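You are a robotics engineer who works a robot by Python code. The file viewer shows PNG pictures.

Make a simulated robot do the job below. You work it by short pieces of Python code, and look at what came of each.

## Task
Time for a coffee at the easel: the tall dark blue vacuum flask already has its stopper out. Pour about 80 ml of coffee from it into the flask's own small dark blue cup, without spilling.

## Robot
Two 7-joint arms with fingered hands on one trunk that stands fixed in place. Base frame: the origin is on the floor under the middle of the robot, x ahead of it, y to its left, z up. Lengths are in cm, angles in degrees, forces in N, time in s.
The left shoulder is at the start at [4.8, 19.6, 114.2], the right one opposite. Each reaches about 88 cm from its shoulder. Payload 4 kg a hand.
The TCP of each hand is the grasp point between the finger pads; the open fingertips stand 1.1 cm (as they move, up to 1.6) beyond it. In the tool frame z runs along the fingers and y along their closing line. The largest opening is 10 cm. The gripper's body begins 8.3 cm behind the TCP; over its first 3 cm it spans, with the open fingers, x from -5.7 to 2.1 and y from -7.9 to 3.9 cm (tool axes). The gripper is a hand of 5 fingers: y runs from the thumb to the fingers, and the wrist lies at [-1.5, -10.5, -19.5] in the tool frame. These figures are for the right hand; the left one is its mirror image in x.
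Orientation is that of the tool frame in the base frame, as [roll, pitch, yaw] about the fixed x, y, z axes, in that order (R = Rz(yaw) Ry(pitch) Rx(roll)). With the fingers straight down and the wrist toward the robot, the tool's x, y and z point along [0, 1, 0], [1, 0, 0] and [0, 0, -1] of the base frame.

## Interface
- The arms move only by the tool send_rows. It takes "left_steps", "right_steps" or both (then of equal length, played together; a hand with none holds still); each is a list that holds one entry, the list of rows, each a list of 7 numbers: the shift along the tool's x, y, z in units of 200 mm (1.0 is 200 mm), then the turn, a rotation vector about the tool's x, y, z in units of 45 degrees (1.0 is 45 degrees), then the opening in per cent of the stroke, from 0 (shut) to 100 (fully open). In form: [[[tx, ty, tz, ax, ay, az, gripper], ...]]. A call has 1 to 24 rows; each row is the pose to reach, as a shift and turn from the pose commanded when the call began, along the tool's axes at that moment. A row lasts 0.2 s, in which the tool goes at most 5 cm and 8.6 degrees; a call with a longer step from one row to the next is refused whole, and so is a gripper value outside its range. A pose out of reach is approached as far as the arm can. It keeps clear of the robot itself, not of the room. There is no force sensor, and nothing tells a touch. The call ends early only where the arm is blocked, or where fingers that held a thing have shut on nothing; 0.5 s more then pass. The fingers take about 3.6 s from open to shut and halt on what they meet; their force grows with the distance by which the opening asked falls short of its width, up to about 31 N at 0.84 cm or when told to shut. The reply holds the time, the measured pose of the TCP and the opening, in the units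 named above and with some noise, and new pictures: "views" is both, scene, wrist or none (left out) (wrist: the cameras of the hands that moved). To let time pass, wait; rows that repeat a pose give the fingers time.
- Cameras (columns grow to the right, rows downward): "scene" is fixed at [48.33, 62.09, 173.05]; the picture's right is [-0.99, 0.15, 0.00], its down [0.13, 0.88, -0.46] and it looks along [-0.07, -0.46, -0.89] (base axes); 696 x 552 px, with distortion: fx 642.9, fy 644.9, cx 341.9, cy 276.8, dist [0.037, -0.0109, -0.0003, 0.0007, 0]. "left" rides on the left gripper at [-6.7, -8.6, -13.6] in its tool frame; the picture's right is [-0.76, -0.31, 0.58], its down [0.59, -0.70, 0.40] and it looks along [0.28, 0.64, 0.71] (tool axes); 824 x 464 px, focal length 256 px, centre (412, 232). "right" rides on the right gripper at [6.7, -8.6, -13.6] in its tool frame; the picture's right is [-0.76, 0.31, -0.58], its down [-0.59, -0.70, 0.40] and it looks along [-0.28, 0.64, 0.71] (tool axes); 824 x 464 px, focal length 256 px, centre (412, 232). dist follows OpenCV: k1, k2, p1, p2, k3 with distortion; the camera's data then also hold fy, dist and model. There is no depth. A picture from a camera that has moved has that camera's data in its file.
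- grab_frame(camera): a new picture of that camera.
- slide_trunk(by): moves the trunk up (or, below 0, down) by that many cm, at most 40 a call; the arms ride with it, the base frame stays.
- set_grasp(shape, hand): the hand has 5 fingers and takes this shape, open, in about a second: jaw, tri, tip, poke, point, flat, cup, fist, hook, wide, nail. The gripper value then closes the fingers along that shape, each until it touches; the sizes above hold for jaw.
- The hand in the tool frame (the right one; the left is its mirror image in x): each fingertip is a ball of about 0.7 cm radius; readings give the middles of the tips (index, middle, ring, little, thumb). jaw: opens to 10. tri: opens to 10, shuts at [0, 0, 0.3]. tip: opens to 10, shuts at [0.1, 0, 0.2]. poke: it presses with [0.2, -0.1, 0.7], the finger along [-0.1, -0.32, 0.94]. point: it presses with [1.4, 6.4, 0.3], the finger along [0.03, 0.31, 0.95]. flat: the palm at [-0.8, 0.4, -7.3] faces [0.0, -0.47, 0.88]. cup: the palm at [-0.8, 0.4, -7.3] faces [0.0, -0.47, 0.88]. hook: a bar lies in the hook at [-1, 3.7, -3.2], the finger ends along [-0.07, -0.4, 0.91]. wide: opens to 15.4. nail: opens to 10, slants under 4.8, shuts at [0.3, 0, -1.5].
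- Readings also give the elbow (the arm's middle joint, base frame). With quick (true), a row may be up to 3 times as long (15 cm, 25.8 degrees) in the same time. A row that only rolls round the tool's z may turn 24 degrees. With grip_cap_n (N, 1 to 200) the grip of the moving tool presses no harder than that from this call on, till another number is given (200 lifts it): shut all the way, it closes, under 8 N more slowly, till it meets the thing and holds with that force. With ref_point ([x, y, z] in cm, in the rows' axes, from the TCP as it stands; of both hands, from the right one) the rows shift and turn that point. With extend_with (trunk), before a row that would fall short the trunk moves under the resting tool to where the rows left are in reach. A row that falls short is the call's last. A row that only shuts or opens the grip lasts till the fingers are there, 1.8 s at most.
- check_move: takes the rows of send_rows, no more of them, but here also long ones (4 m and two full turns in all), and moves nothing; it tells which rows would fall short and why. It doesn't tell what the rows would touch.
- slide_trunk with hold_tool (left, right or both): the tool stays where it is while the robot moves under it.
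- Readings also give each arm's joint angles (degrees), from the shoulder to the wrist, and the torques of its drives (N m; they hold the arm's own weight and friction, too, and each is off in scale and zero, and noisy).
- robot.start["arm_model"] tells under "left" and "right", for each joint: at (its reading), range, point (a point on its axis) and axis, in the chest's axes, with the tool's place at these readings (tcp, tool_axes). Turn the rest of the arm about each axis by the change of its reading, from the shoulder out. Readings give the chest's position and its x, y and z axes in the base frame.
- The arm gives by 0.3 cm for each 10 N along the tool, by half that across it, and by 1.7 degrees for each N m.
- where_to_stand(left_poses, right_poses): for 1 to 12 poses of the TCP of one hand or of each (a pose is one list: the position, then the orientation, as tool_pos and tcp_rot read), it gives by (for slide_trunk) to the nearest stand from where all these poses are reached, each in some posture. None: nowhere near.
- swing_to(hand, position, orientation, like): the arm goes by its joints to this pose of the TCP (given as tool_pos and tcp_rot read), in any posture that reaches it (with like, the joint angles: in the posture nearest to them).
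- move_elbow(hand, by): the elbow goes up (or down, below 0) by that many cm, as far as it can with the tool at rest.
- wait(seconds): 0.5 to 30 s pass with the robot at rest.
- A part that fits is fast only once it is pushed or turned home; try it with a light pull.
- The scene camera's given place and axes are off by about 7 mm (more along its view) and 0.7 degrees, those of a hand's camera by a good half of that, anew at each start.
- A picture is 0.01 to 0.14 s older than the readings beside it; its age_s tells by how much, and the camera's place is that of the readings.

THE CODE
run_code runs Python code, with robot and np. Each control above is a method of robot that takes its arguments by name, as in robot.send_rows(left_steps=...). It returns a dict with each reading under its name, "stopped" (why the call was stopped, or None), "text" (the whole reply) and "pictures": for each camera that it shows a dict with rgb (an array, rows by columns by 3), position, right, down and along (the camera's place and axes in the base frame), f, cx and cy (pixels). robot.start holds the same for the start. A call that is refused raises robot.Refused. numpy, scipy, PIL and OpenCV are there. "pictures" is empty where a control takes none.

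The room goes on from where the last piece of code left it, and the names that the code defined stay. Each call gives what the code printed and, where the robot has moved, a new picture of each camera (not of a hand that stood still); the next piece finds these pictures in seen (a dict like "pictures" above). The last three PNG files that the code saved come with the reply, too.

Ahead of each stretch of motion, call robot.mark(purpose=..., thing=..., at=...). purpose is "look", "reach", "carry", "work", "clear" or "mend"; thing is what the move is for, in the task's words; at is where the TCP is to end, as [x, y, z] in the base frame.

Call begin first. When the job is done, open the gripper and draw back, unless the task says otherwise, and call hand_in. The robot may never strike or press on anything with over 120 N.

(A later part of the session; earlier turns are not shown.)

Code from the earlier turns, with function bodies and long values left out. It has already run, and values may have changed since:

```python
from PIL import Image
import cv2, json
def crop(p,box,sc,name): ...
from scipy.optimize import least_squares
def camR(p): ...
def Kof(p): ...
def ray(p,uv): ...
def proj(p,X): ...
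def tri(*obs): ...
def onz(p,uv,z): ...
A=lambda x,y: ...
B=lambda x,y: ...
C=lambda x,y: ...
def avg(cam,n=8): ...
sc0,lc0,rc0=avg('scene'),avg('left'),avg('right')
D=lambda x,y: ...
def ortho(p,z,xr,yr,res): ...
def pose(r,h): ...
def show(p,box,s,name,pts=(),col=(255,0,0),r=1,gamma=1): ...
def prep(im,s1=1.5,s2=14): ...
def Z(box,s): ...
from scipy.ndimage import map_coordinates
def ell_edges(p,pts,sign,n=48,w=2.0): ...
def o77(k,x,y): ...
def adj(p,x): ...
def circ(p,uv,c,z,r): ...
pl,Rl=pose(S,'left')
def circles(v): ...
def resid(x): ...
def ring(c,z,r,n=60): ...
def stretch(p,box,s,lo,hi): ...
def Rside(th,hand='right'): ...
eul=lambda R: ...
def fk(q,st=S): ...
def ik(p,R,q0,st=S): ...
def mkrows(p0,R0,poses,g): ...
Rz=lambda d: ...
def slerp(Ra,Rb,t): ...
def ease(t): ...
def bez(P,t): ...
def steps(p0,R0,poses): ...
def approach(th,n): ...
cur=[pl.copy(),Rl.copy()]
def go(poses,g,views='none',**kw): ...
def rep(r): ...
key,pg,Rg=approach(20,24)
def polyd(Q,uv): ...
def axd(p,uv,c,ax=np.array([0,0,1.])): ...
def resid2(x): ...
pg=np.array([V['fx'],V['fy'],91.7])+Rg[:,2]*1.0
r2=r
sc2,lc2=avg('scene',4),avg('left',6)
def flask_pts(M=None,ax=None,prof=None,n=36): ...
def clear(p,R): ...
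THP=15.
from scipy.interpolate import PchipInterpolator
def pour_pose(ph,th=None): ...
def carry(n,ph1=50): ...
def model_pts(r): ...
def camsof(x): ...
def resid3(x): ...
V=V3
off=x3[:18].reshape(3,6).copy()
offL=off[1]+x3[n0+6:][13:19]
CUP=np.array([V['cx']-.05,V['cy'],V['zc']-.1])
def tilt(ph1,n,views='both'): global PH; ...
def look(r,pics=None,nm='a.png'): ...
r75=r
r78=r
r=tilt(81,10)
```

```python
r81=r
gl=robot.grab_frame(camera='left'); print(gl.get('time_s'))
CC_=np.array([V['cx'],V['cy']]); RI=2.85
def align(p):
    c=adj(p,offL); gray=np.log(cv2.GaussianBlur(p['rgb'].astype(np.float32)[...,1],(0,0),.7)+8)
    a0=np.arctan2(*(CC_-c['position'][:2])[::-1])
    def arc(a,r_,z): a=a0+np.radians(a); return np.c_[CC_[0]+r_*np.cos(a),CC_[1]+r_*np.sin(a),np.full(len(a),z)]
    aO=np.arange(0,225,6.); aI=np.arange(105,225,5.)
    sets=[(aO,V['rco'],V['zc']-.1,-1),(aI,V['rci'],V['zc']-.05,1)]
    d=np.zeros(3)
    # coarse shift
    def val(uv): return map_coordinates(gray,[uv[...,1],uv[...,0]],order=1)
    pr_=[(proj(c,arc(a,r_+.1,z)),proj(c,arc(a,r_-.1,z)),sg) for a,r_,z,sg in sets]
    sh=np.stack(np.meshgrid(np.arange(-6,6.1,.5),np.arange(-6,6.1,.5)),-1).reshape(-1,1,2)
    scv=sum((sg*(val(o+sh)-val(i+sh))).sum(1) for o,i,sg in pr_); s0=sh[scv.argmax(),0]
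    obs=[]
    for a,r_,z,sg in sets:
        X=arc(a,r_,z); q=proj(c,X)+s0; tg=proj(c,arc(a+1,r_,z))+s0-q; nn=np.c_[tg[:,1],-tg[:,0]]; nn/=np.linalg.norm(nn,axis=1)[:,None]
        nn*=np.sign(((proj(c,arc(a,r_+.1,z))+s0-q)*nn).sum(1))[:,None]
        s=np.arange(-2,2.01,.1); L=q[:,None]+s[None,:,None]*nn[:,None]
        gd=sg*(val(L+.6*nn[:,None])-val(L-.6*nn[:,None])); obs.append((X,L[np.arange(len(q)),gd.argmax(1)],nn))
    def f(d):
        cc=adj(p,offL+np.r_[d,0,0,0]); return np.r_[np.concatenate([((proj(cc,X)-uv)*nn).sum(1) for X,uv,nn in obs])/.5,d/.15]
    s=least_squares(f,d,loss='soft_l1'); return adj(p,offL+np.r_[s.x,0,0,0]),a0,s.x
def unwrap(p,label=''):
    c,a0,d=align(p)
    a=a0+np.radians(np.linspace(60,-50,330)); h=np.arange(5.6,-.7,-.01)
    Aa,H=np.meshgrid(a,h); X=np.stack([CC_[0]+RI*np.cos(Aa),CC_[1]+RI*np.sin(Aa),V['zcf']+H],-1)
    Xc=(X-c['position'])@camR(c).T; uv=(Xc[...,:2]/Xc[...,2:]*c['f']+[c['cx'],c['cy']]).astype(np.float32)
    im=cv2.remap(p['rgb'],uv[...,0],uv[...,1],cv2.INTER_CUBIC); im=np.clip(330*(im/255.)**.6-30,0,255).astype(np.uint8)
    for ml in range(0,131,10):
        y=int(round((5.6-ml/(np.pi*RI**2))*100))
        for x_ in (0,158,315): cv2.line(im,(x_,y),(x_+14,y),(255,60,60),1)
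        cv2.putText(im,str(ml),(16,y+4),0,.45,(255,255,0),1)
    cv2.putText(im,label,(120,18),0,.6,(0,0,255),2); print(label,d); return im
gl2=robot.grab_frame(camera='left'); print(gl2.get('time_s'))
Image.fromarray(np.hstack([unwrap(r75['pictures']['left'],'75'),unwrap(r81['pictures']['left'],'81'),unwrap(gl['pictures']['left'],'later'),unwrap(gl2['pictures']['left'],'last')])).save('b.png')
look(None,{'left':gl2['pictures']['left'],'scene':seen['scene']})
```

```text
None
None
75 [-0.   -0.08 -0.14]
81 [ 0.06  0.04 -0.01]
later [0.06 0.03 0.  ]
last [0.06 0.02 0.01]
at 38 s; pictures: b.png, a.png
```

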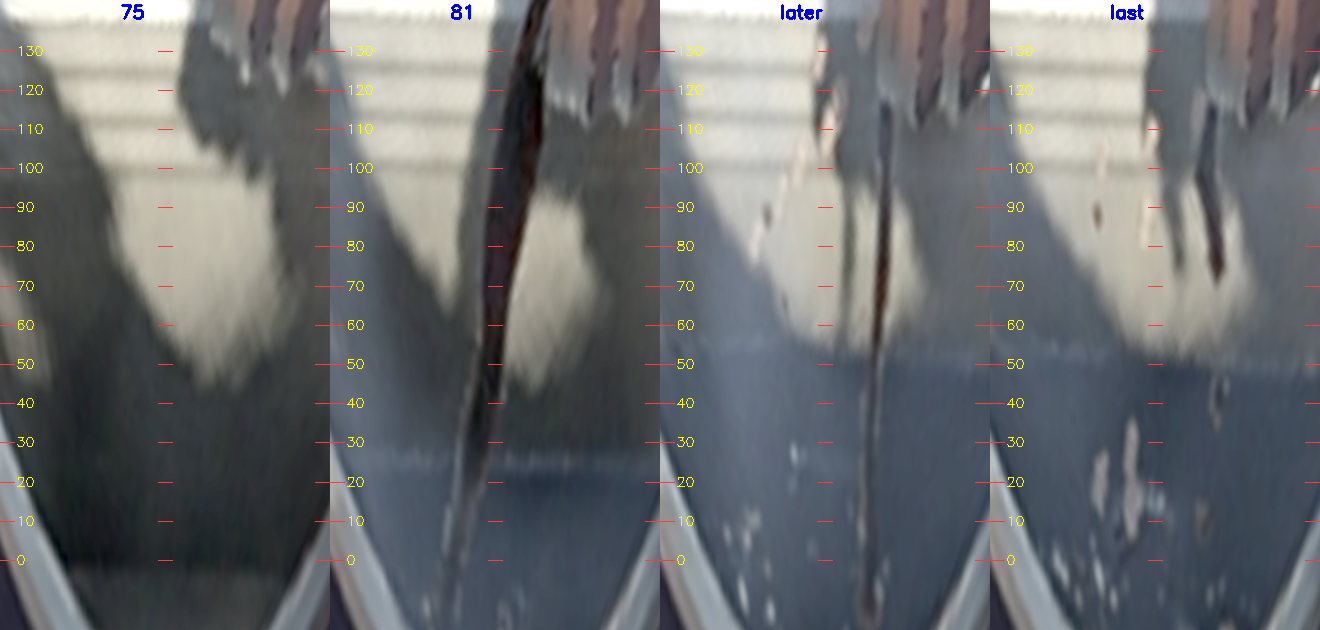

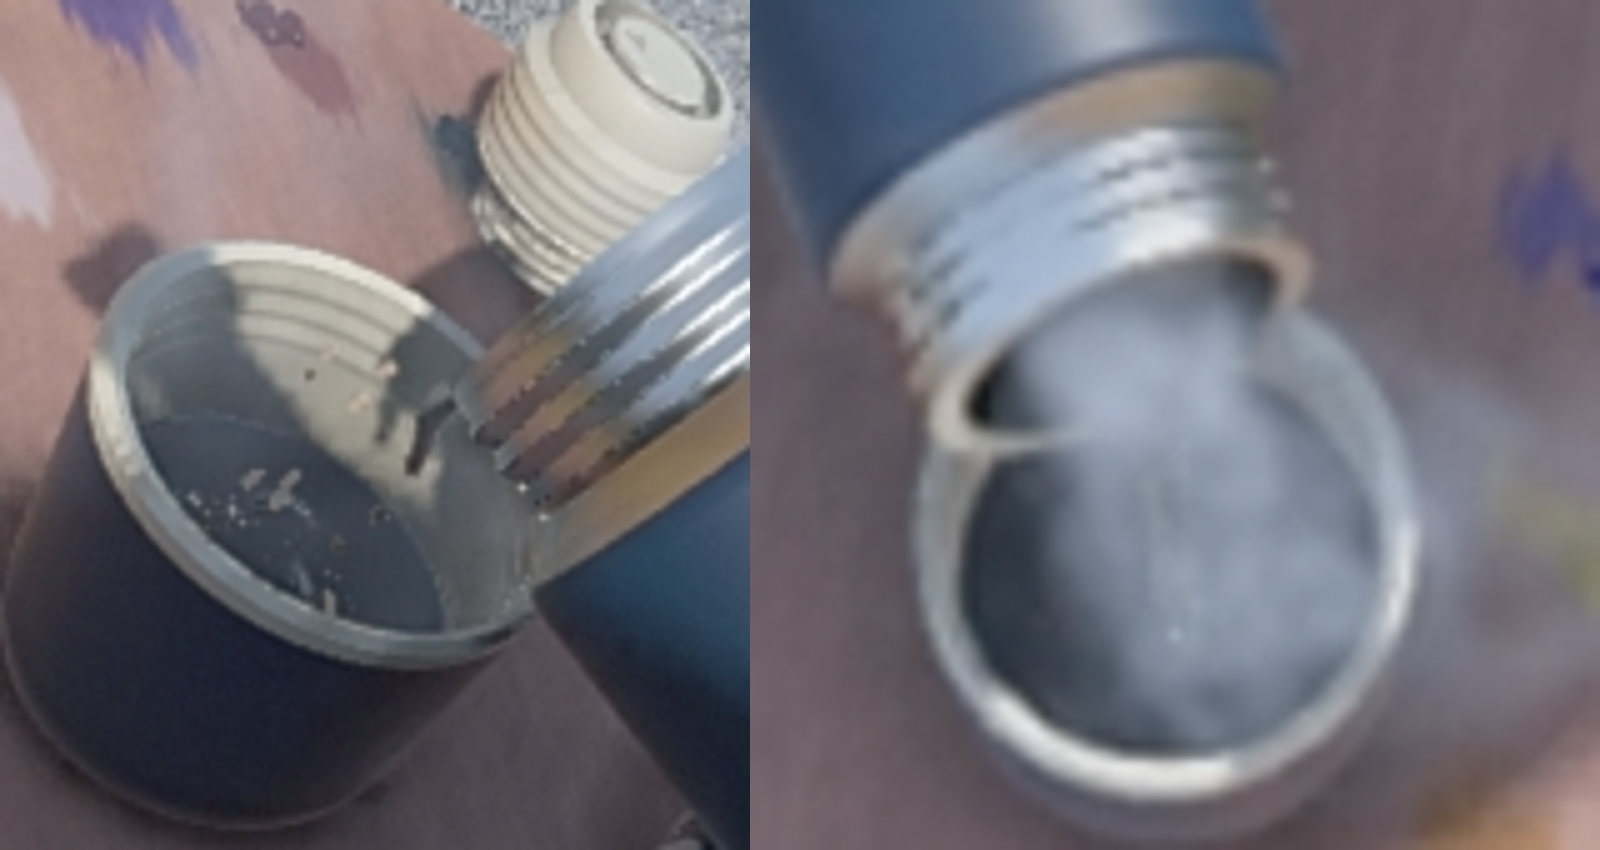

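```python
g0=robot.grab_frame(camera='left')
r=tilt(82.7,5); rep(r); r82=r
rw=robot.wait(seconds=2.5); rep(rw)
g1=robot.grab_frame(camera='left'); gs=robot.grab_frame(camera='scene')
Image.fromarray(np.hstack([unwrap(r78['pictures']['left'],'78'),unwrap(g0['pictures']['left'],'before'),unwrap(r82['pictures']['left'],'82.7'),unwrap(g1['pictures']['left'],'last')])).save('b.png')
look(None,{'left':g1['pictures']['left'],'scene':gs['pictures']['scene']})
```

```text
t 42.2 stopped None pos [50.29 39.22 88.55] err [-0.08 -0.14  0.15] rot err(tool) [ 0.11  0.1  -0.  ] w 5.43
 q [7.7, -0.9, 24.4, 129.9, 2.1, -78.3, 166.6] elbow [9.16, 20.13, 80.51] tq [8.79, 3.77, 0.29, 7.82, 0.29, 1.62, 0.05] chest [2.81, 0.05, 114.43]
t 44.9 stopped None pos [50.33 39.25 88.52] err [-0.04 -0.11  0.12] rot err(tool) [0.01 0.1  0.1 ] w 5.43
 q [7.8, -0.8, 24.5, 129.7, 2.2, -78.5, 166.6] elbow [9.1, 20.37, 80.21] tq [8.71, 3.4, -0.05, 7.49, 0.29, 1.64, 0.01] chest [2.81, 0.05, 114.43]
78 [ 0.1  -0.1  -0.24]
before [ 0.05  0.03 -0.  ]
82.7 [ 0.2  -0.   -0.16]
last [ 0.06 -0.06 -0.04]
at 45 s; pictures: scene, b.png, a.png
```

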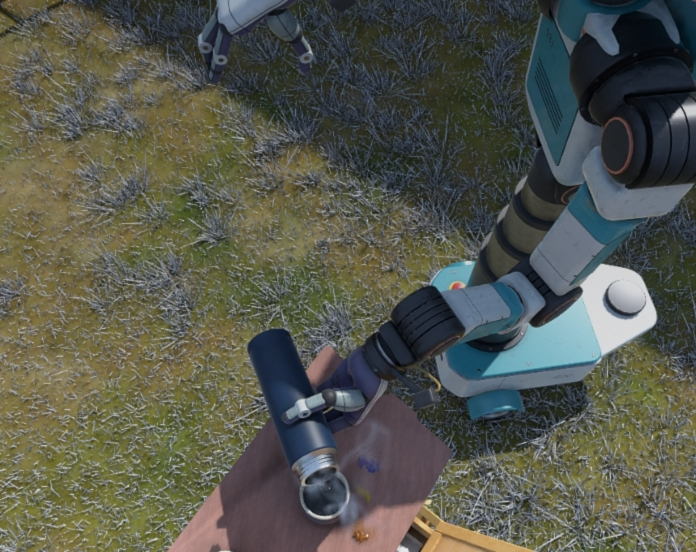

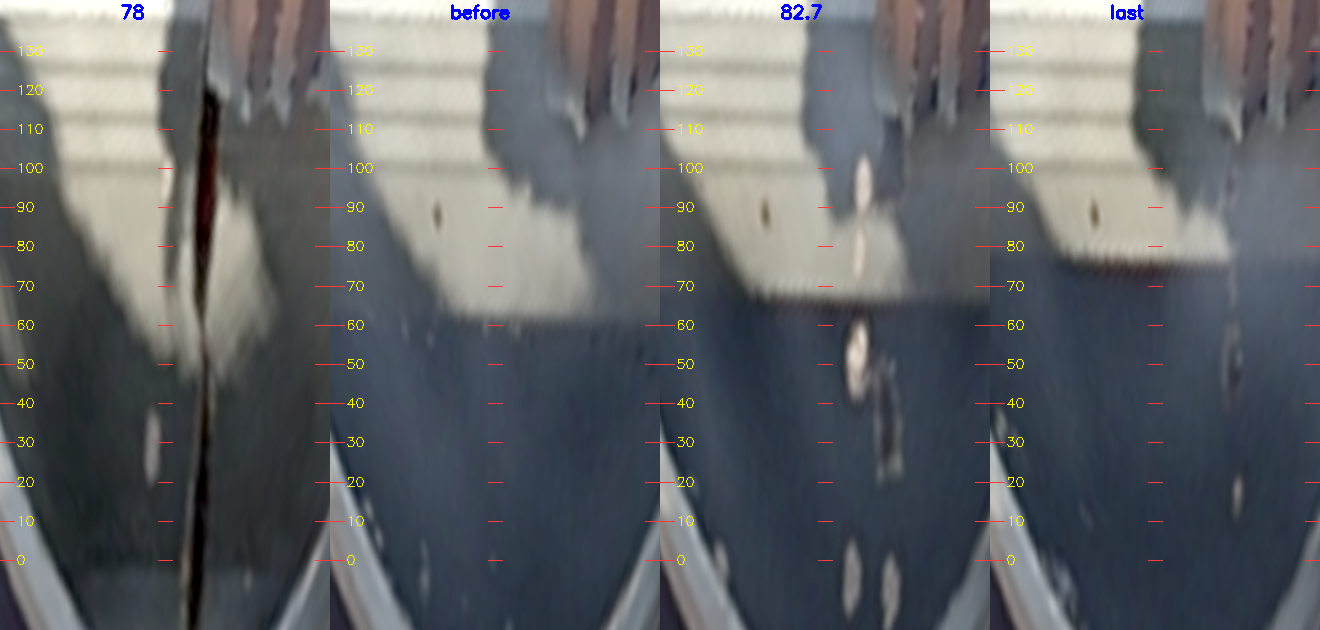

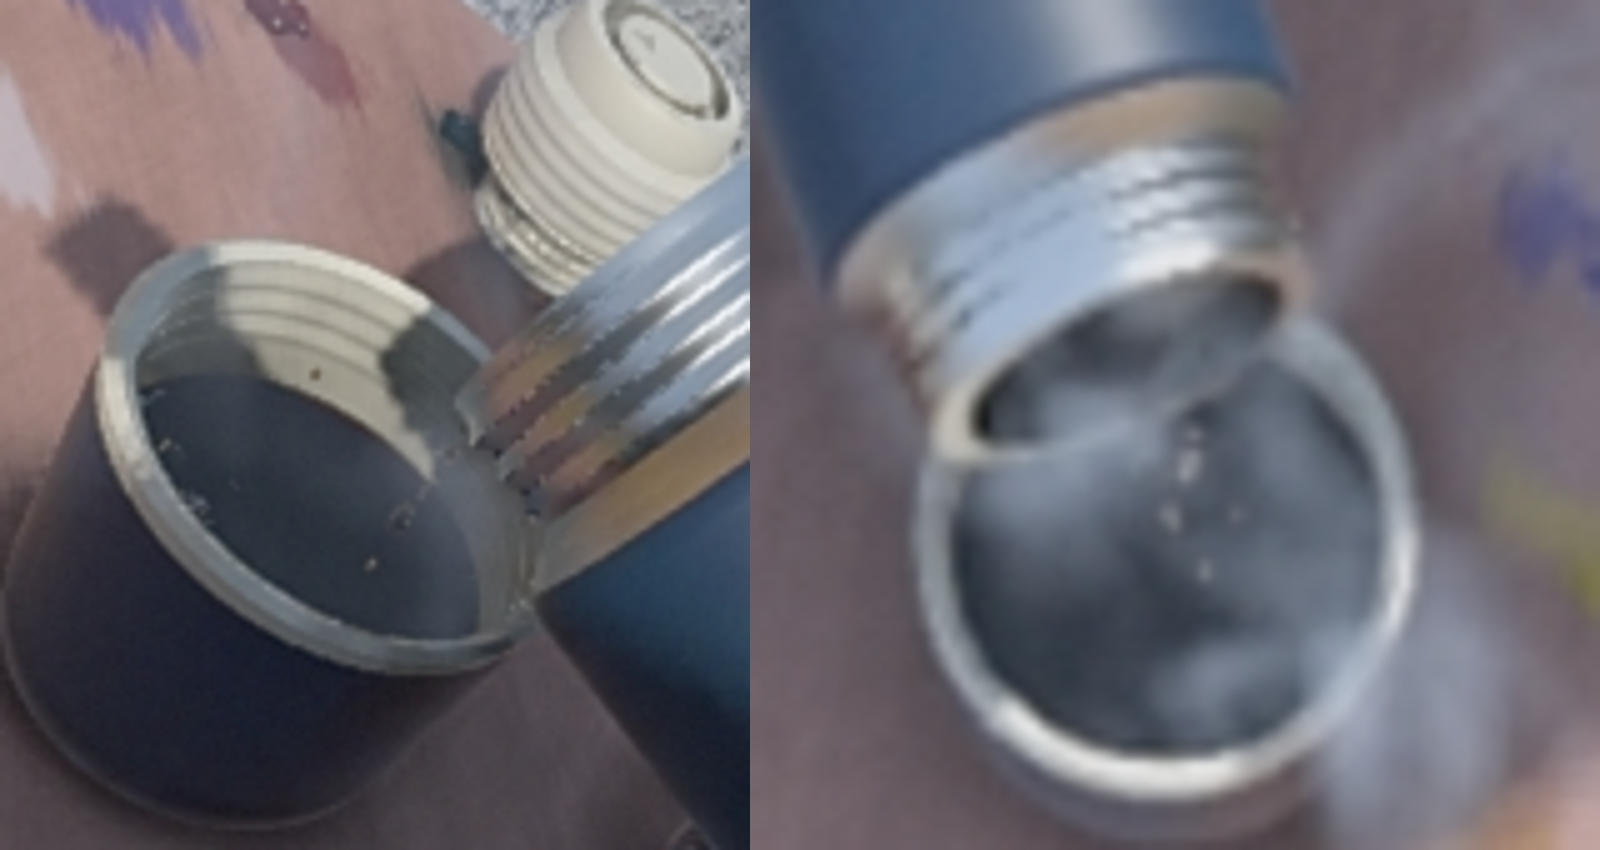

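```python
phs=[0,10,25,40,50,55,60,65,70,75,80,82.7]
Ps=[pg+[0,0,1.8],[56.5,44.8,95.0],[54.0,42.0,95.1],[51.3,40.2,93.8]]+[pour_pose(a)[0]+[0,0,dz] for a,dz in zip(phs[4:],[.3,.9,.9,.8,.6,.3,.05,0])]
PP=PchipInterpolator(phs,np.array(Ps)); key=[]
for t in np.linspace(0,1,25)[1:]:
    s=(ease(.08+.92*t)-ease(.08))/(1-ease(.08)); a=82.7*(1-s)
    key.append((PP(a),Rside(20+(THP-20)*ease(a/50),'left')@Rz(-a)))
cl=np.array([clear(p,R) for p,R in key]).min(0); print(cl,steps(cur[0],cur[1],key).max(0))
robot.mark(purpose='carry',thing='vacuum flask back to its place',at=[float(v) for v in pg])
r=go(key,0) if cl.min()>.9 else tilt(70,6)
rep(r); r5=r; print(r['left_fingertips'])
sc5,lc5=avg('scene',3),avg('left',4)
show(adj(sc5,off[0]),(180,375,385,552),5,'a.png',model_pts(r),gamma=0.7)
Image.fromarray(np.hstack([show(adj(lc2,off[1]),(240,150,570,440),2.6,None,model_pts(r2),gamma=0.6),show(adj(lc5,off[1]),(240,150,570,440),2.6,None,model_pts(r),gamma=0.6)])).save('b.png')
```

```text
[1.44 1.09 2.64 1.68] [1.17 4.86]
t 50.8 stopped None pos [57.65 46.5  93.74] err [-0.01 -0.07  0.24] rot err(tool) [-0.2   0.17 -0.11] w 5.45
 q [14.0, 20.1, 0.3, 104.7, -57.0, -64.6, 154.9] elbow [12.44, 31.46, 82.89] tq [12.04, 7.27, 3.41, 7.73, -1.45, 0.88, -0.14] chest [2.82, 0.06, 114.42]
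[[-0.53, 3.92, 0.39], [1.21, 3.41, 0.36], [2.73, 3.52, 0.21], [4.37, 4.03, -1.49], [0.04, -3.46, 0.38]]
at 51 s; pictures: scene, left, a.png, b.png
```

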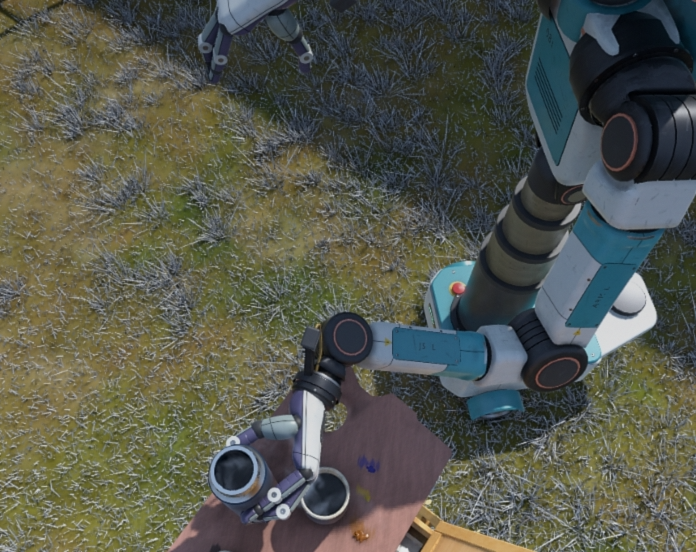

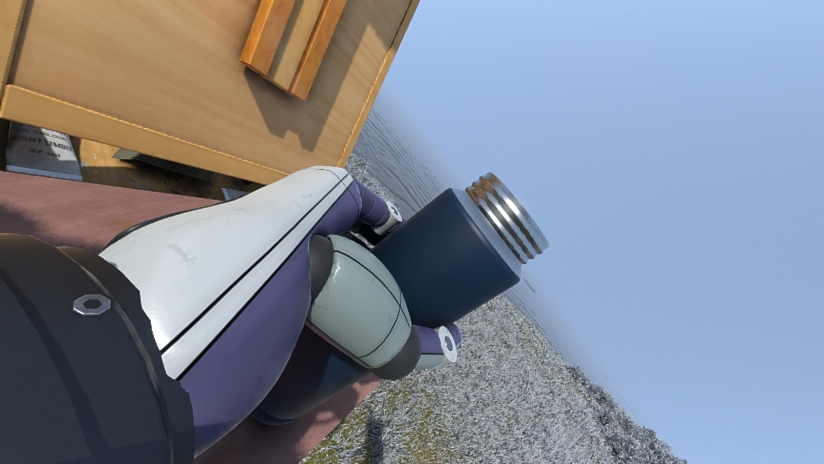

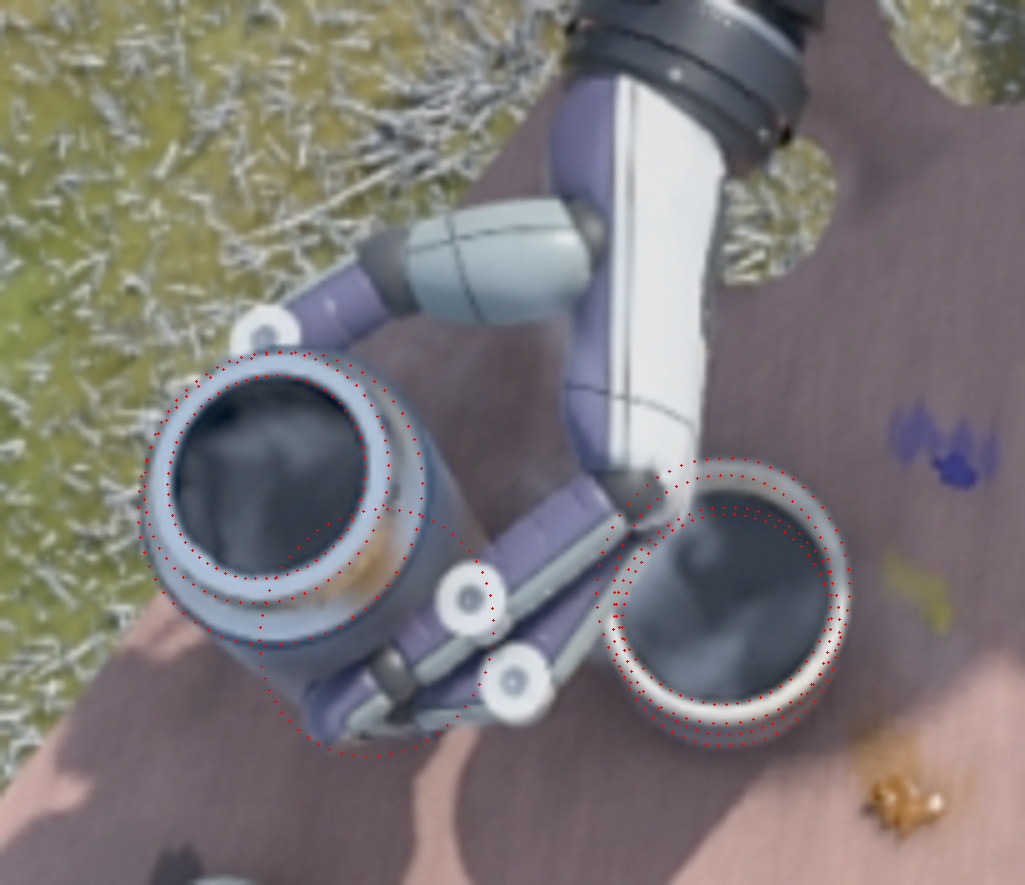

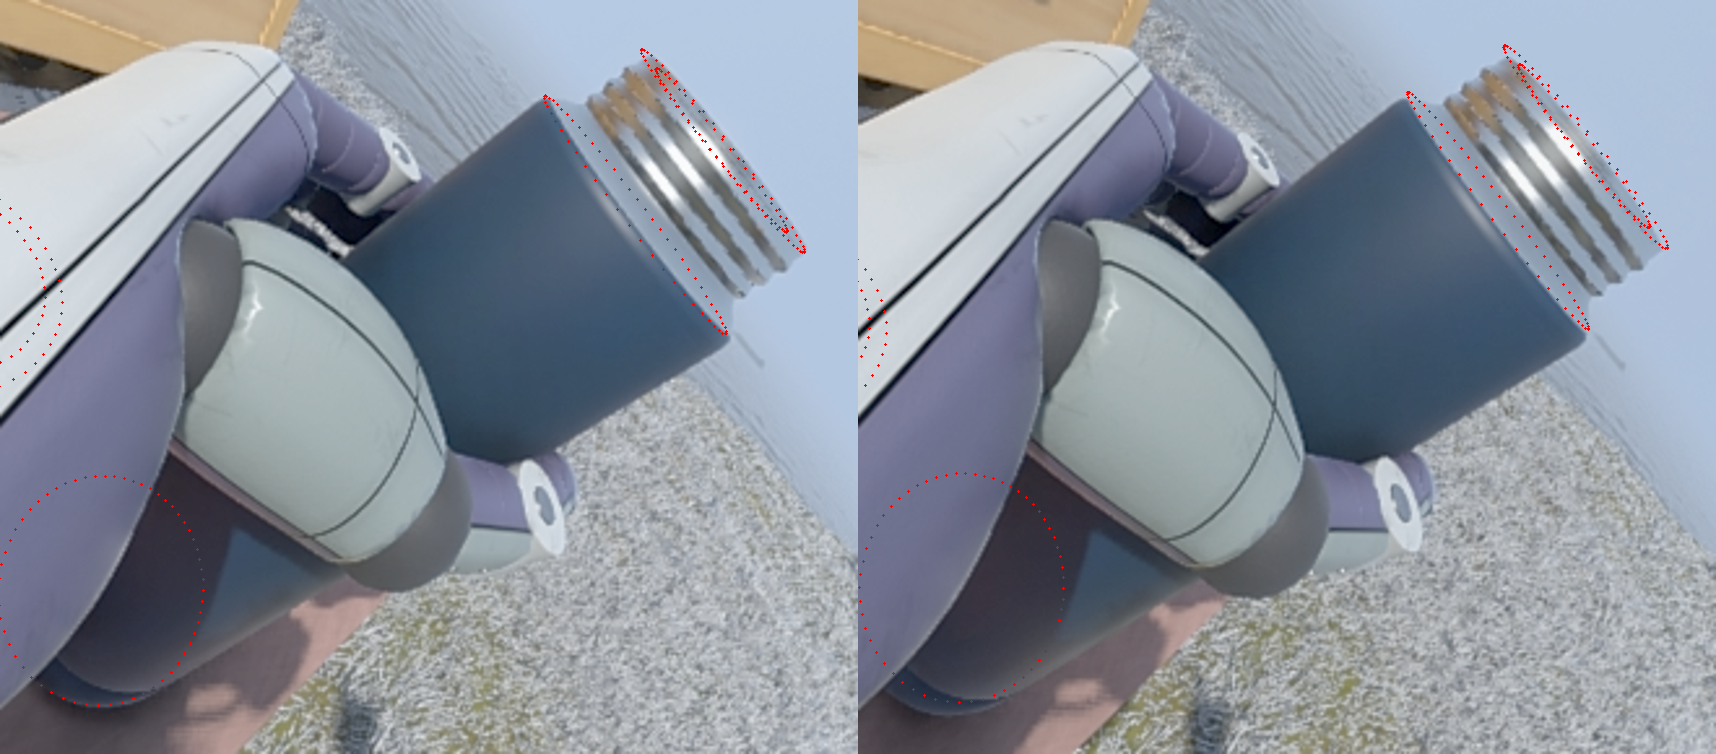

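```python
p0=cur[0].copy(); pd_=pg+[0,0,-.1]
key=[(p0+(pd_-p0)*ease(t),Rg) for t in np.linspace(0,1,7)[1:]]
r=go(key,0); rep(r)
robot.mark(purpose='clear',thing='vacuum flask',at=[float(v) for v in pd_])
r=go([(pd_,Rg)],100); rep(r); r6=r; print(r['left_fingertips'])
sc6,lc6=avg('scene',4),avg('left',2)
pts=np.vstack([ring(*c) for c in circles(V).values()])
show(adj(sc6,off[0]),(180,375,385,552),5,'a.png',pts,gamma=0.7)
# where would the cup show from poses on the way out?
def camat(p,R):
    q=dict(lc0); q['position']=p+R@[-6.7,-8.6,-13.6]; q['right'],q['down'],q['along']=np.array([[-.76,-.31,.58],[.59,-.7,.4],[.28,.64,.71]])@R.T; return q
for s in (.3,.45,.6,.75):
    R=slerp(Rg,Rl,s)
    for p in ([45,42,100],[42,43,101],[39,44,102]):
        c=camat(np.array(p,float),R); print(s,p,c['position'],proj(c,CUP))
```

```text
t 52.3 stopped None pos [57.58 46.45 92.04] err [-0.08 -0.12  0.44] rot err(tool) [-0.4   0.01  0.2 ] w 5.47
 q [13.0, 19.4, 0.2, 102.4, -59.3, -63.2, 158.0] elbow [12.09, 31.11, 82.63] tq [8.18, 5.32, 1.46, 4.88, -0.33, 0.52, -0.19] chest [2.75, 0.03, 114.44]
t 54.0 stopped None pos [57.47 46.37 91.7 ] err [-0.19 -0.2   0.1 ] rot err(tool) [-0.2   0.24 -0.18] w 10.0
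 q [13.0, 19.3, 0.2, 102.4, -59.2, -63.2, 158.0] elbow [12.29, 30.72, 82.7] tq [9.28, 6.39, 2.77, 6.67, -0.86, 0.39, -0.1] chest [2.79, 0.04, 114.43]
[[-0.59, 5.62, 0.06], [1.1, 5.62, 0.45], [2.79, 5.76, 0.12], [4.24, 5.32, -2.09], [0.02, -5.75, 0.36]]
0.3 [45, 42, 100] [ 33.28  31.85 107.96] [352.34 376.82]
0.3 [42, 43, 101] [ 30.28  32.85 108.96] [378.35 382.22]
0.3 [39, 44, 102] [ 27.28  33.85 109.96] [401.53 387.04]
0.45 [45, 42, 100] [ 33.07  33.14 109.11] [379.63 380.98]
0.45 [42, 43, 101] [ 30.07  34.14 110.11] [404.87 375.51]
0.45 [39, 44, 102] [ 27.07  35.14 111.11] [426.87 370.75]
0.6 [45, 42, 100] [ 33.39  34.23 110.43] [406.05 374.52]
0.6 [42, 43, 101] [ 30.39  35.23 111.43] [426.79 359.99]
0.6 [39, 44, 102] [ 27.39  36.23 112.43] [444.62 347.49]
0.75 [45, 42, 100] [ 34.21  34.99 111.76] [427.95 359.24]
0.75 [42, 43, 101] [ 31.21  35.99 112.76] [441.77 338.54]
0.75 [39, 44, 102] [ 28.21  36.99 113.76] [453.61 320.81]
at 54 s; pictures: scene, left, a.png
```

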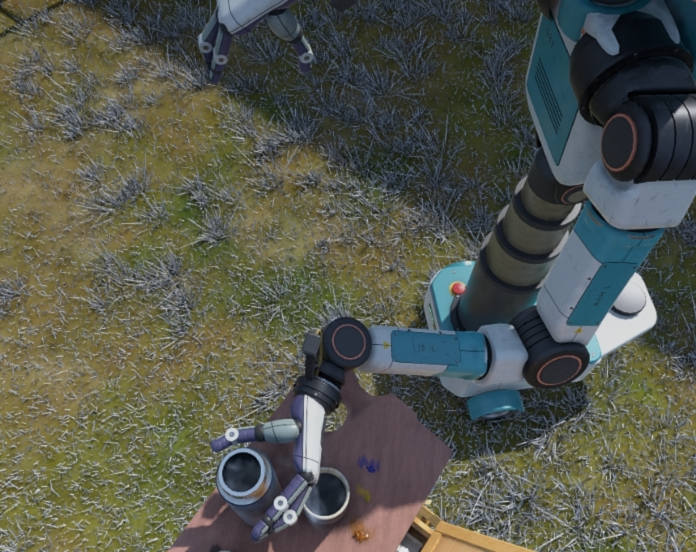

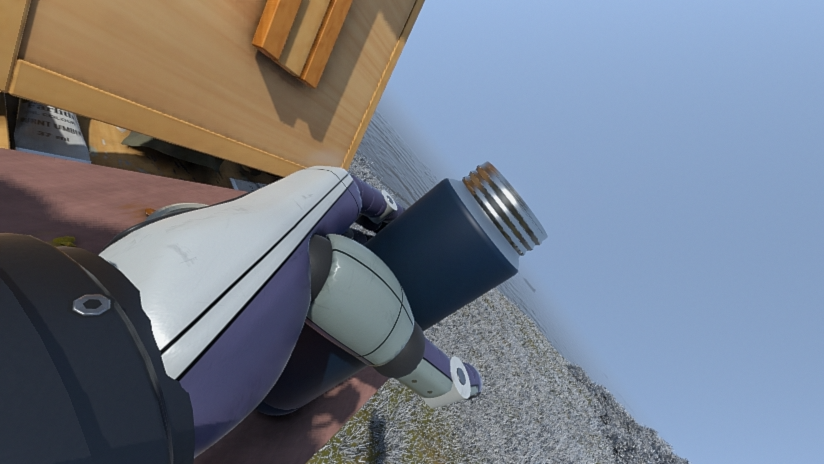

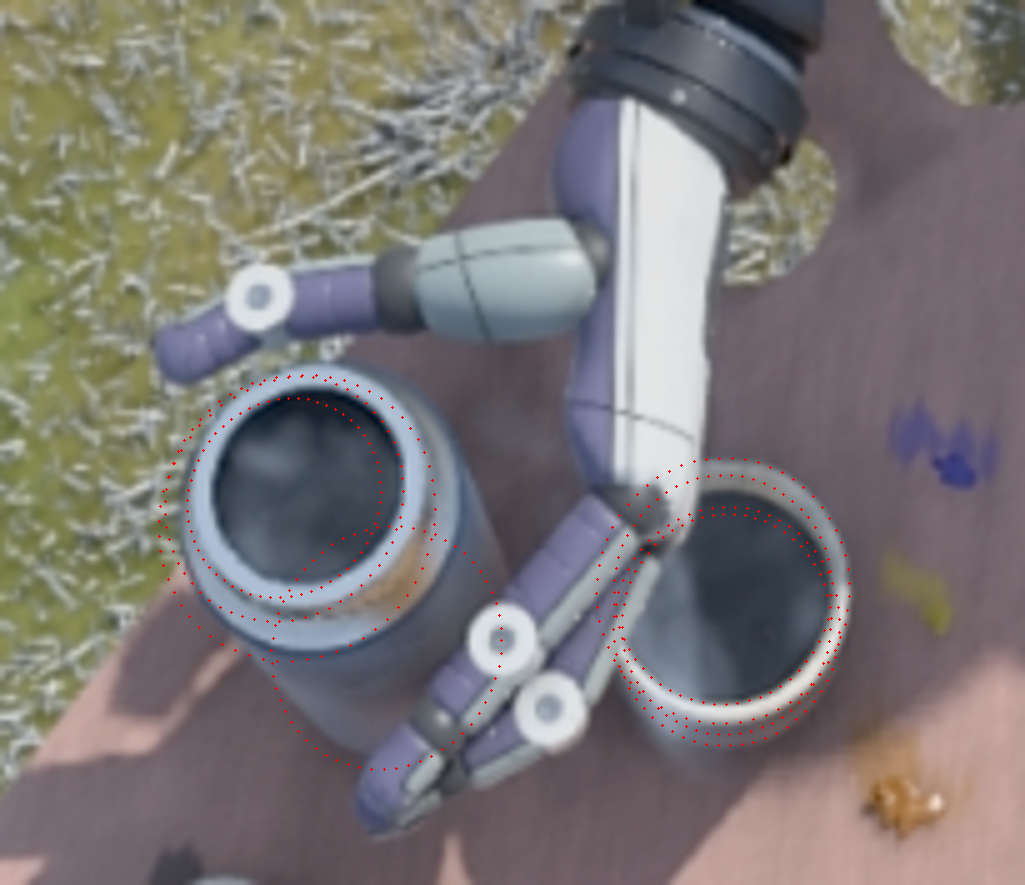

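```python
p0=cur[0].copy(); pe=np.array([39.5,45.,100.])
key=[(bez([p0,p0-Rg[:,2]*8+[0,0,2.5],p0-Rg[:,2]*14+[0,0,5],pe],ease(t)),Rg) for t in np.linspace(0,1,13)[1:]]
ck=robot.check_move(left_steps=[mkrows(cur[0],cur[1],key,100)])['text']; print(ck)
assert ck.startswith('every row')
robot.mark(purpose='clear',thing='vacuum flask',at=[float(v) for v in pe])
r=go(key,100); rep(r)
sc7,lc7=avg('scene',6),avg('left',6)
lv=lambda ml:ring(CC_,V['zcf']+ml/(np.pi*RI**2),RI,48)
Image.fromarray(np.vstack([show(sc0,(160,400,420,552),4,None,gamma=.7),show(sc7,(160,400,420,552),4,None,gamma=.7)])).save('a.png')
l=adj(lc7,offL); u,v=proj(l,CUP).round().astype(int)
Image.fromarray(np.hstack([show(adj(sc7,off[0]),(294,462,356,530),12,None,lv(80),gamma=.7),show(l,(u-60,v-51,u+42,v+51),8,None,np.vstack([lv(80),ring(CC_,V['zc']-.1,V['rco'])]),gamma=.7)])).save('b.png')
Image.fromarray(unwrap(lc7,'end')).save('c.png')
```

```text
every row is in reach
left fingertips at the last pose, as now bent (base frame): [[37.5, 50.2, 100.8], [37.9, 50.4, 99.1], [37.6, 50.3, 97.5], [35.7, 49.2, 95.9], [41.7, 39.6, 100.2]]
t 56.8 stopped None pos [39.31 44.87 99.88] err [-0.19 -0.13 -0.12] rot err(tool) [-0.2   0.24 -0.18] w 10.0
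 q [-13.9, 21.7, 11.6, 143.0, -49.2, -73.4, 144.9] elbow [-2.82, 33.01, 83.4] tq [2.06, 5.48, 3.08, 5.45, -0.92, 0.61, -0.15] chest [2.77, 0.04, 114.45]
end [-0.05  0.3   0.24]
at 57 s; pictures: scene, left, a.png, b.png, c.png
```

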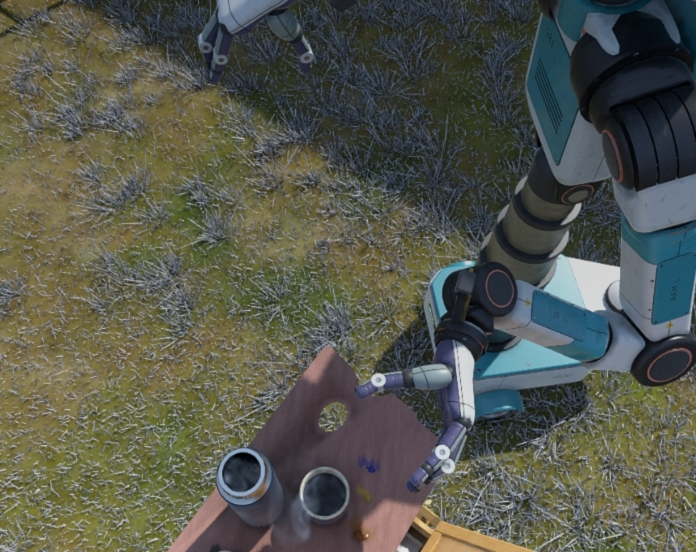

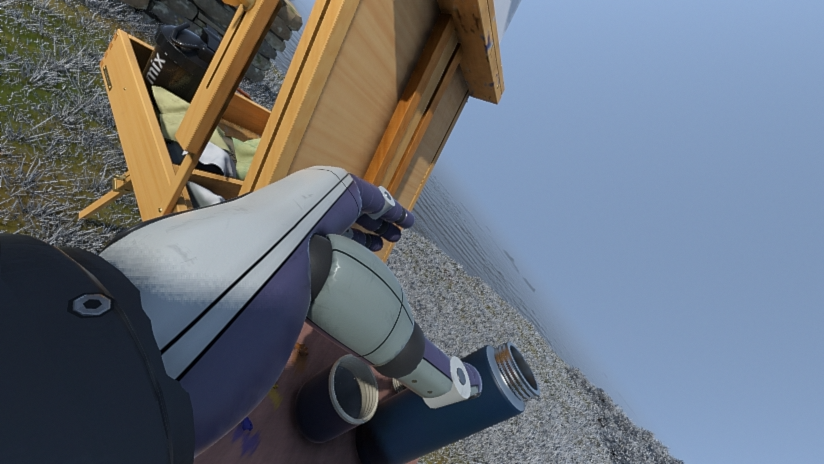

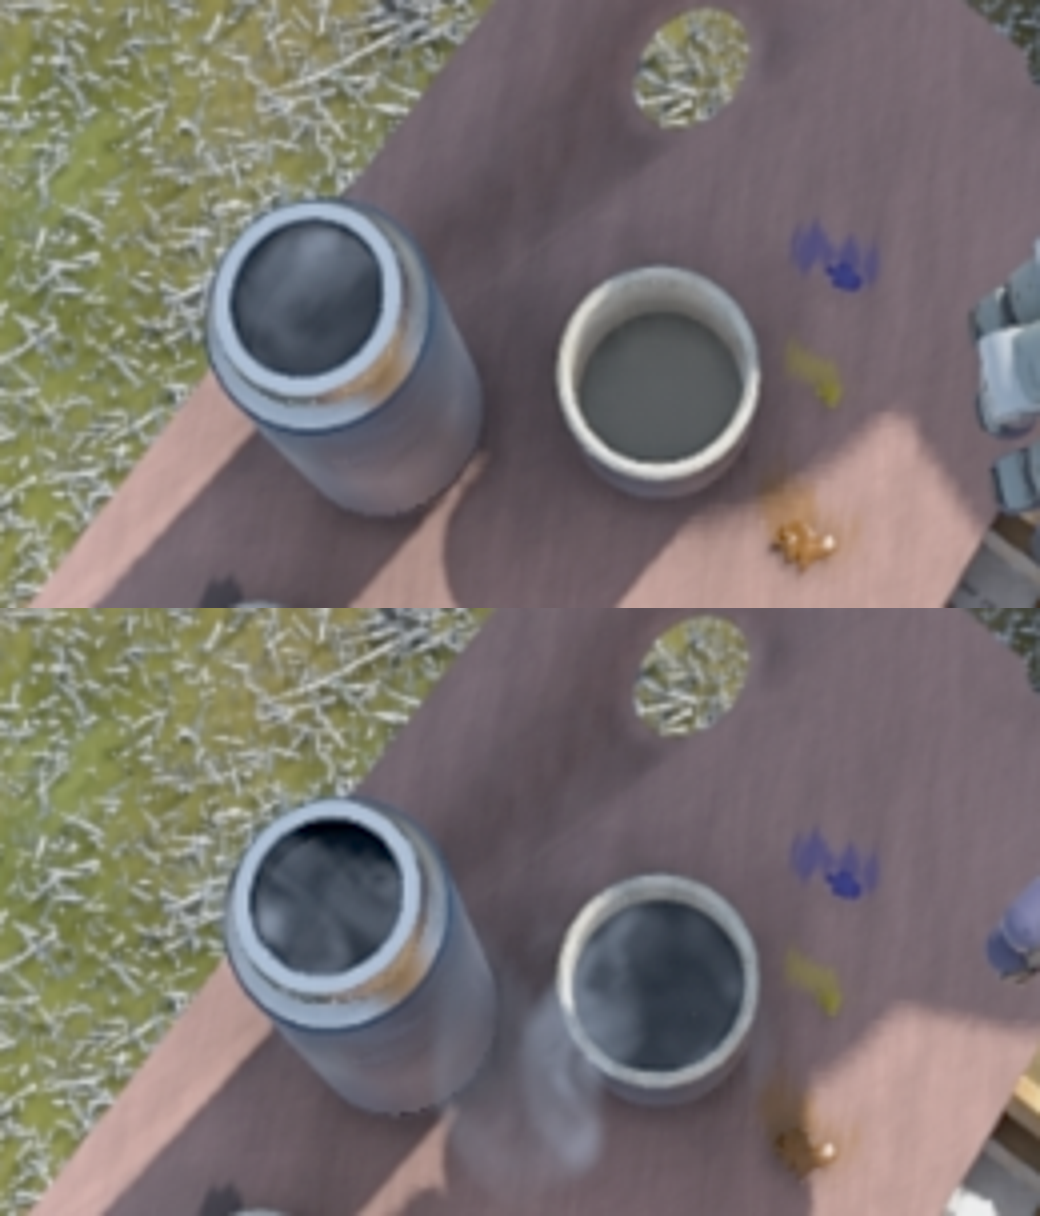

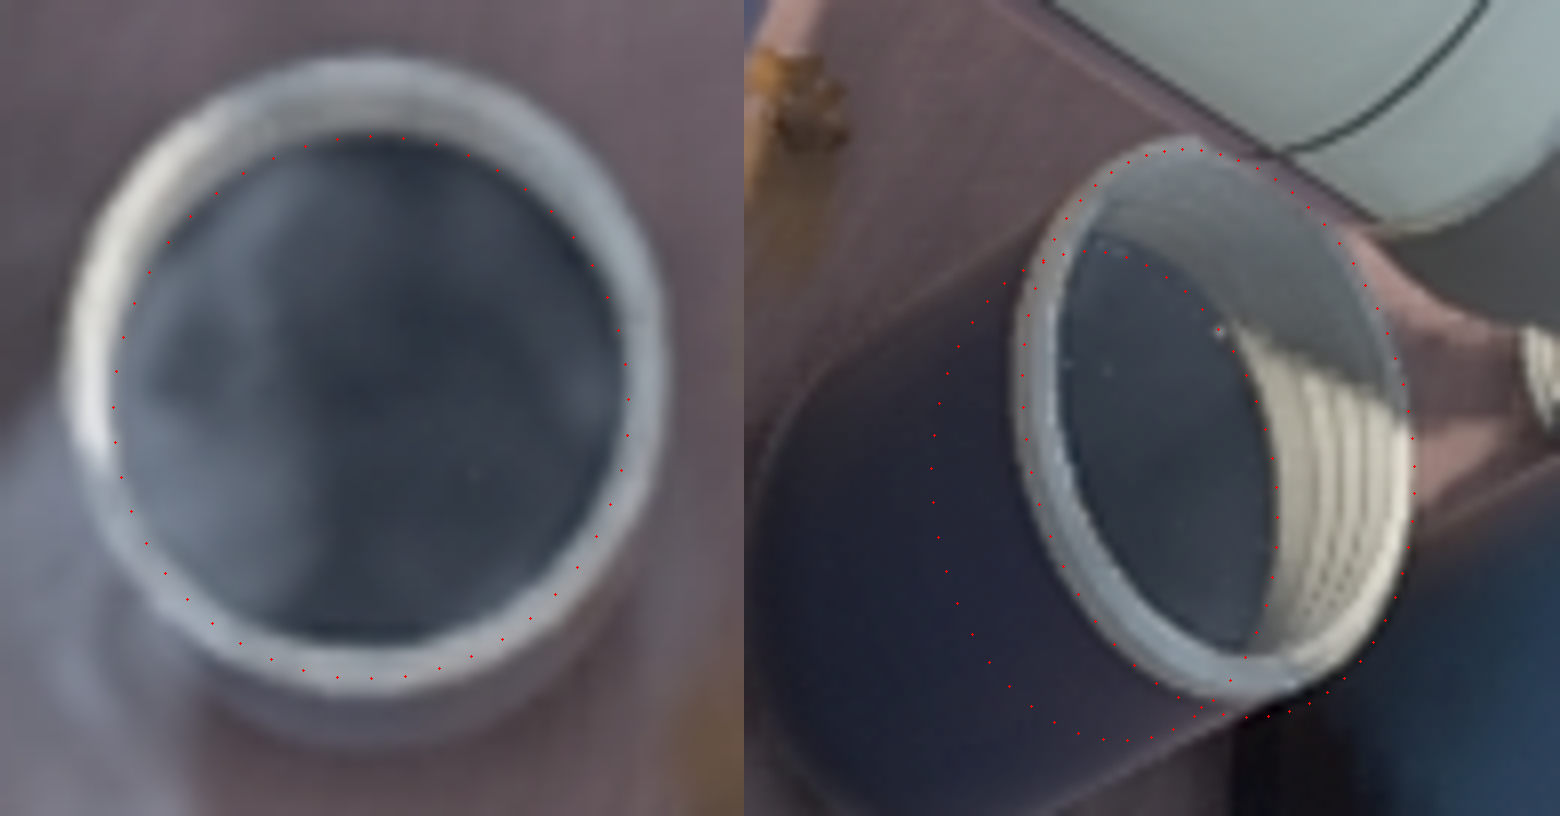

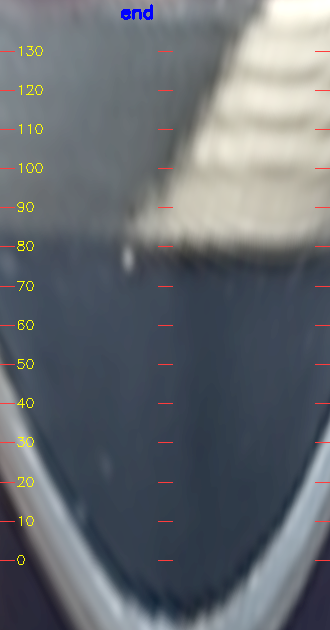

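Request:
hand_in()

```text
Handed in.
```

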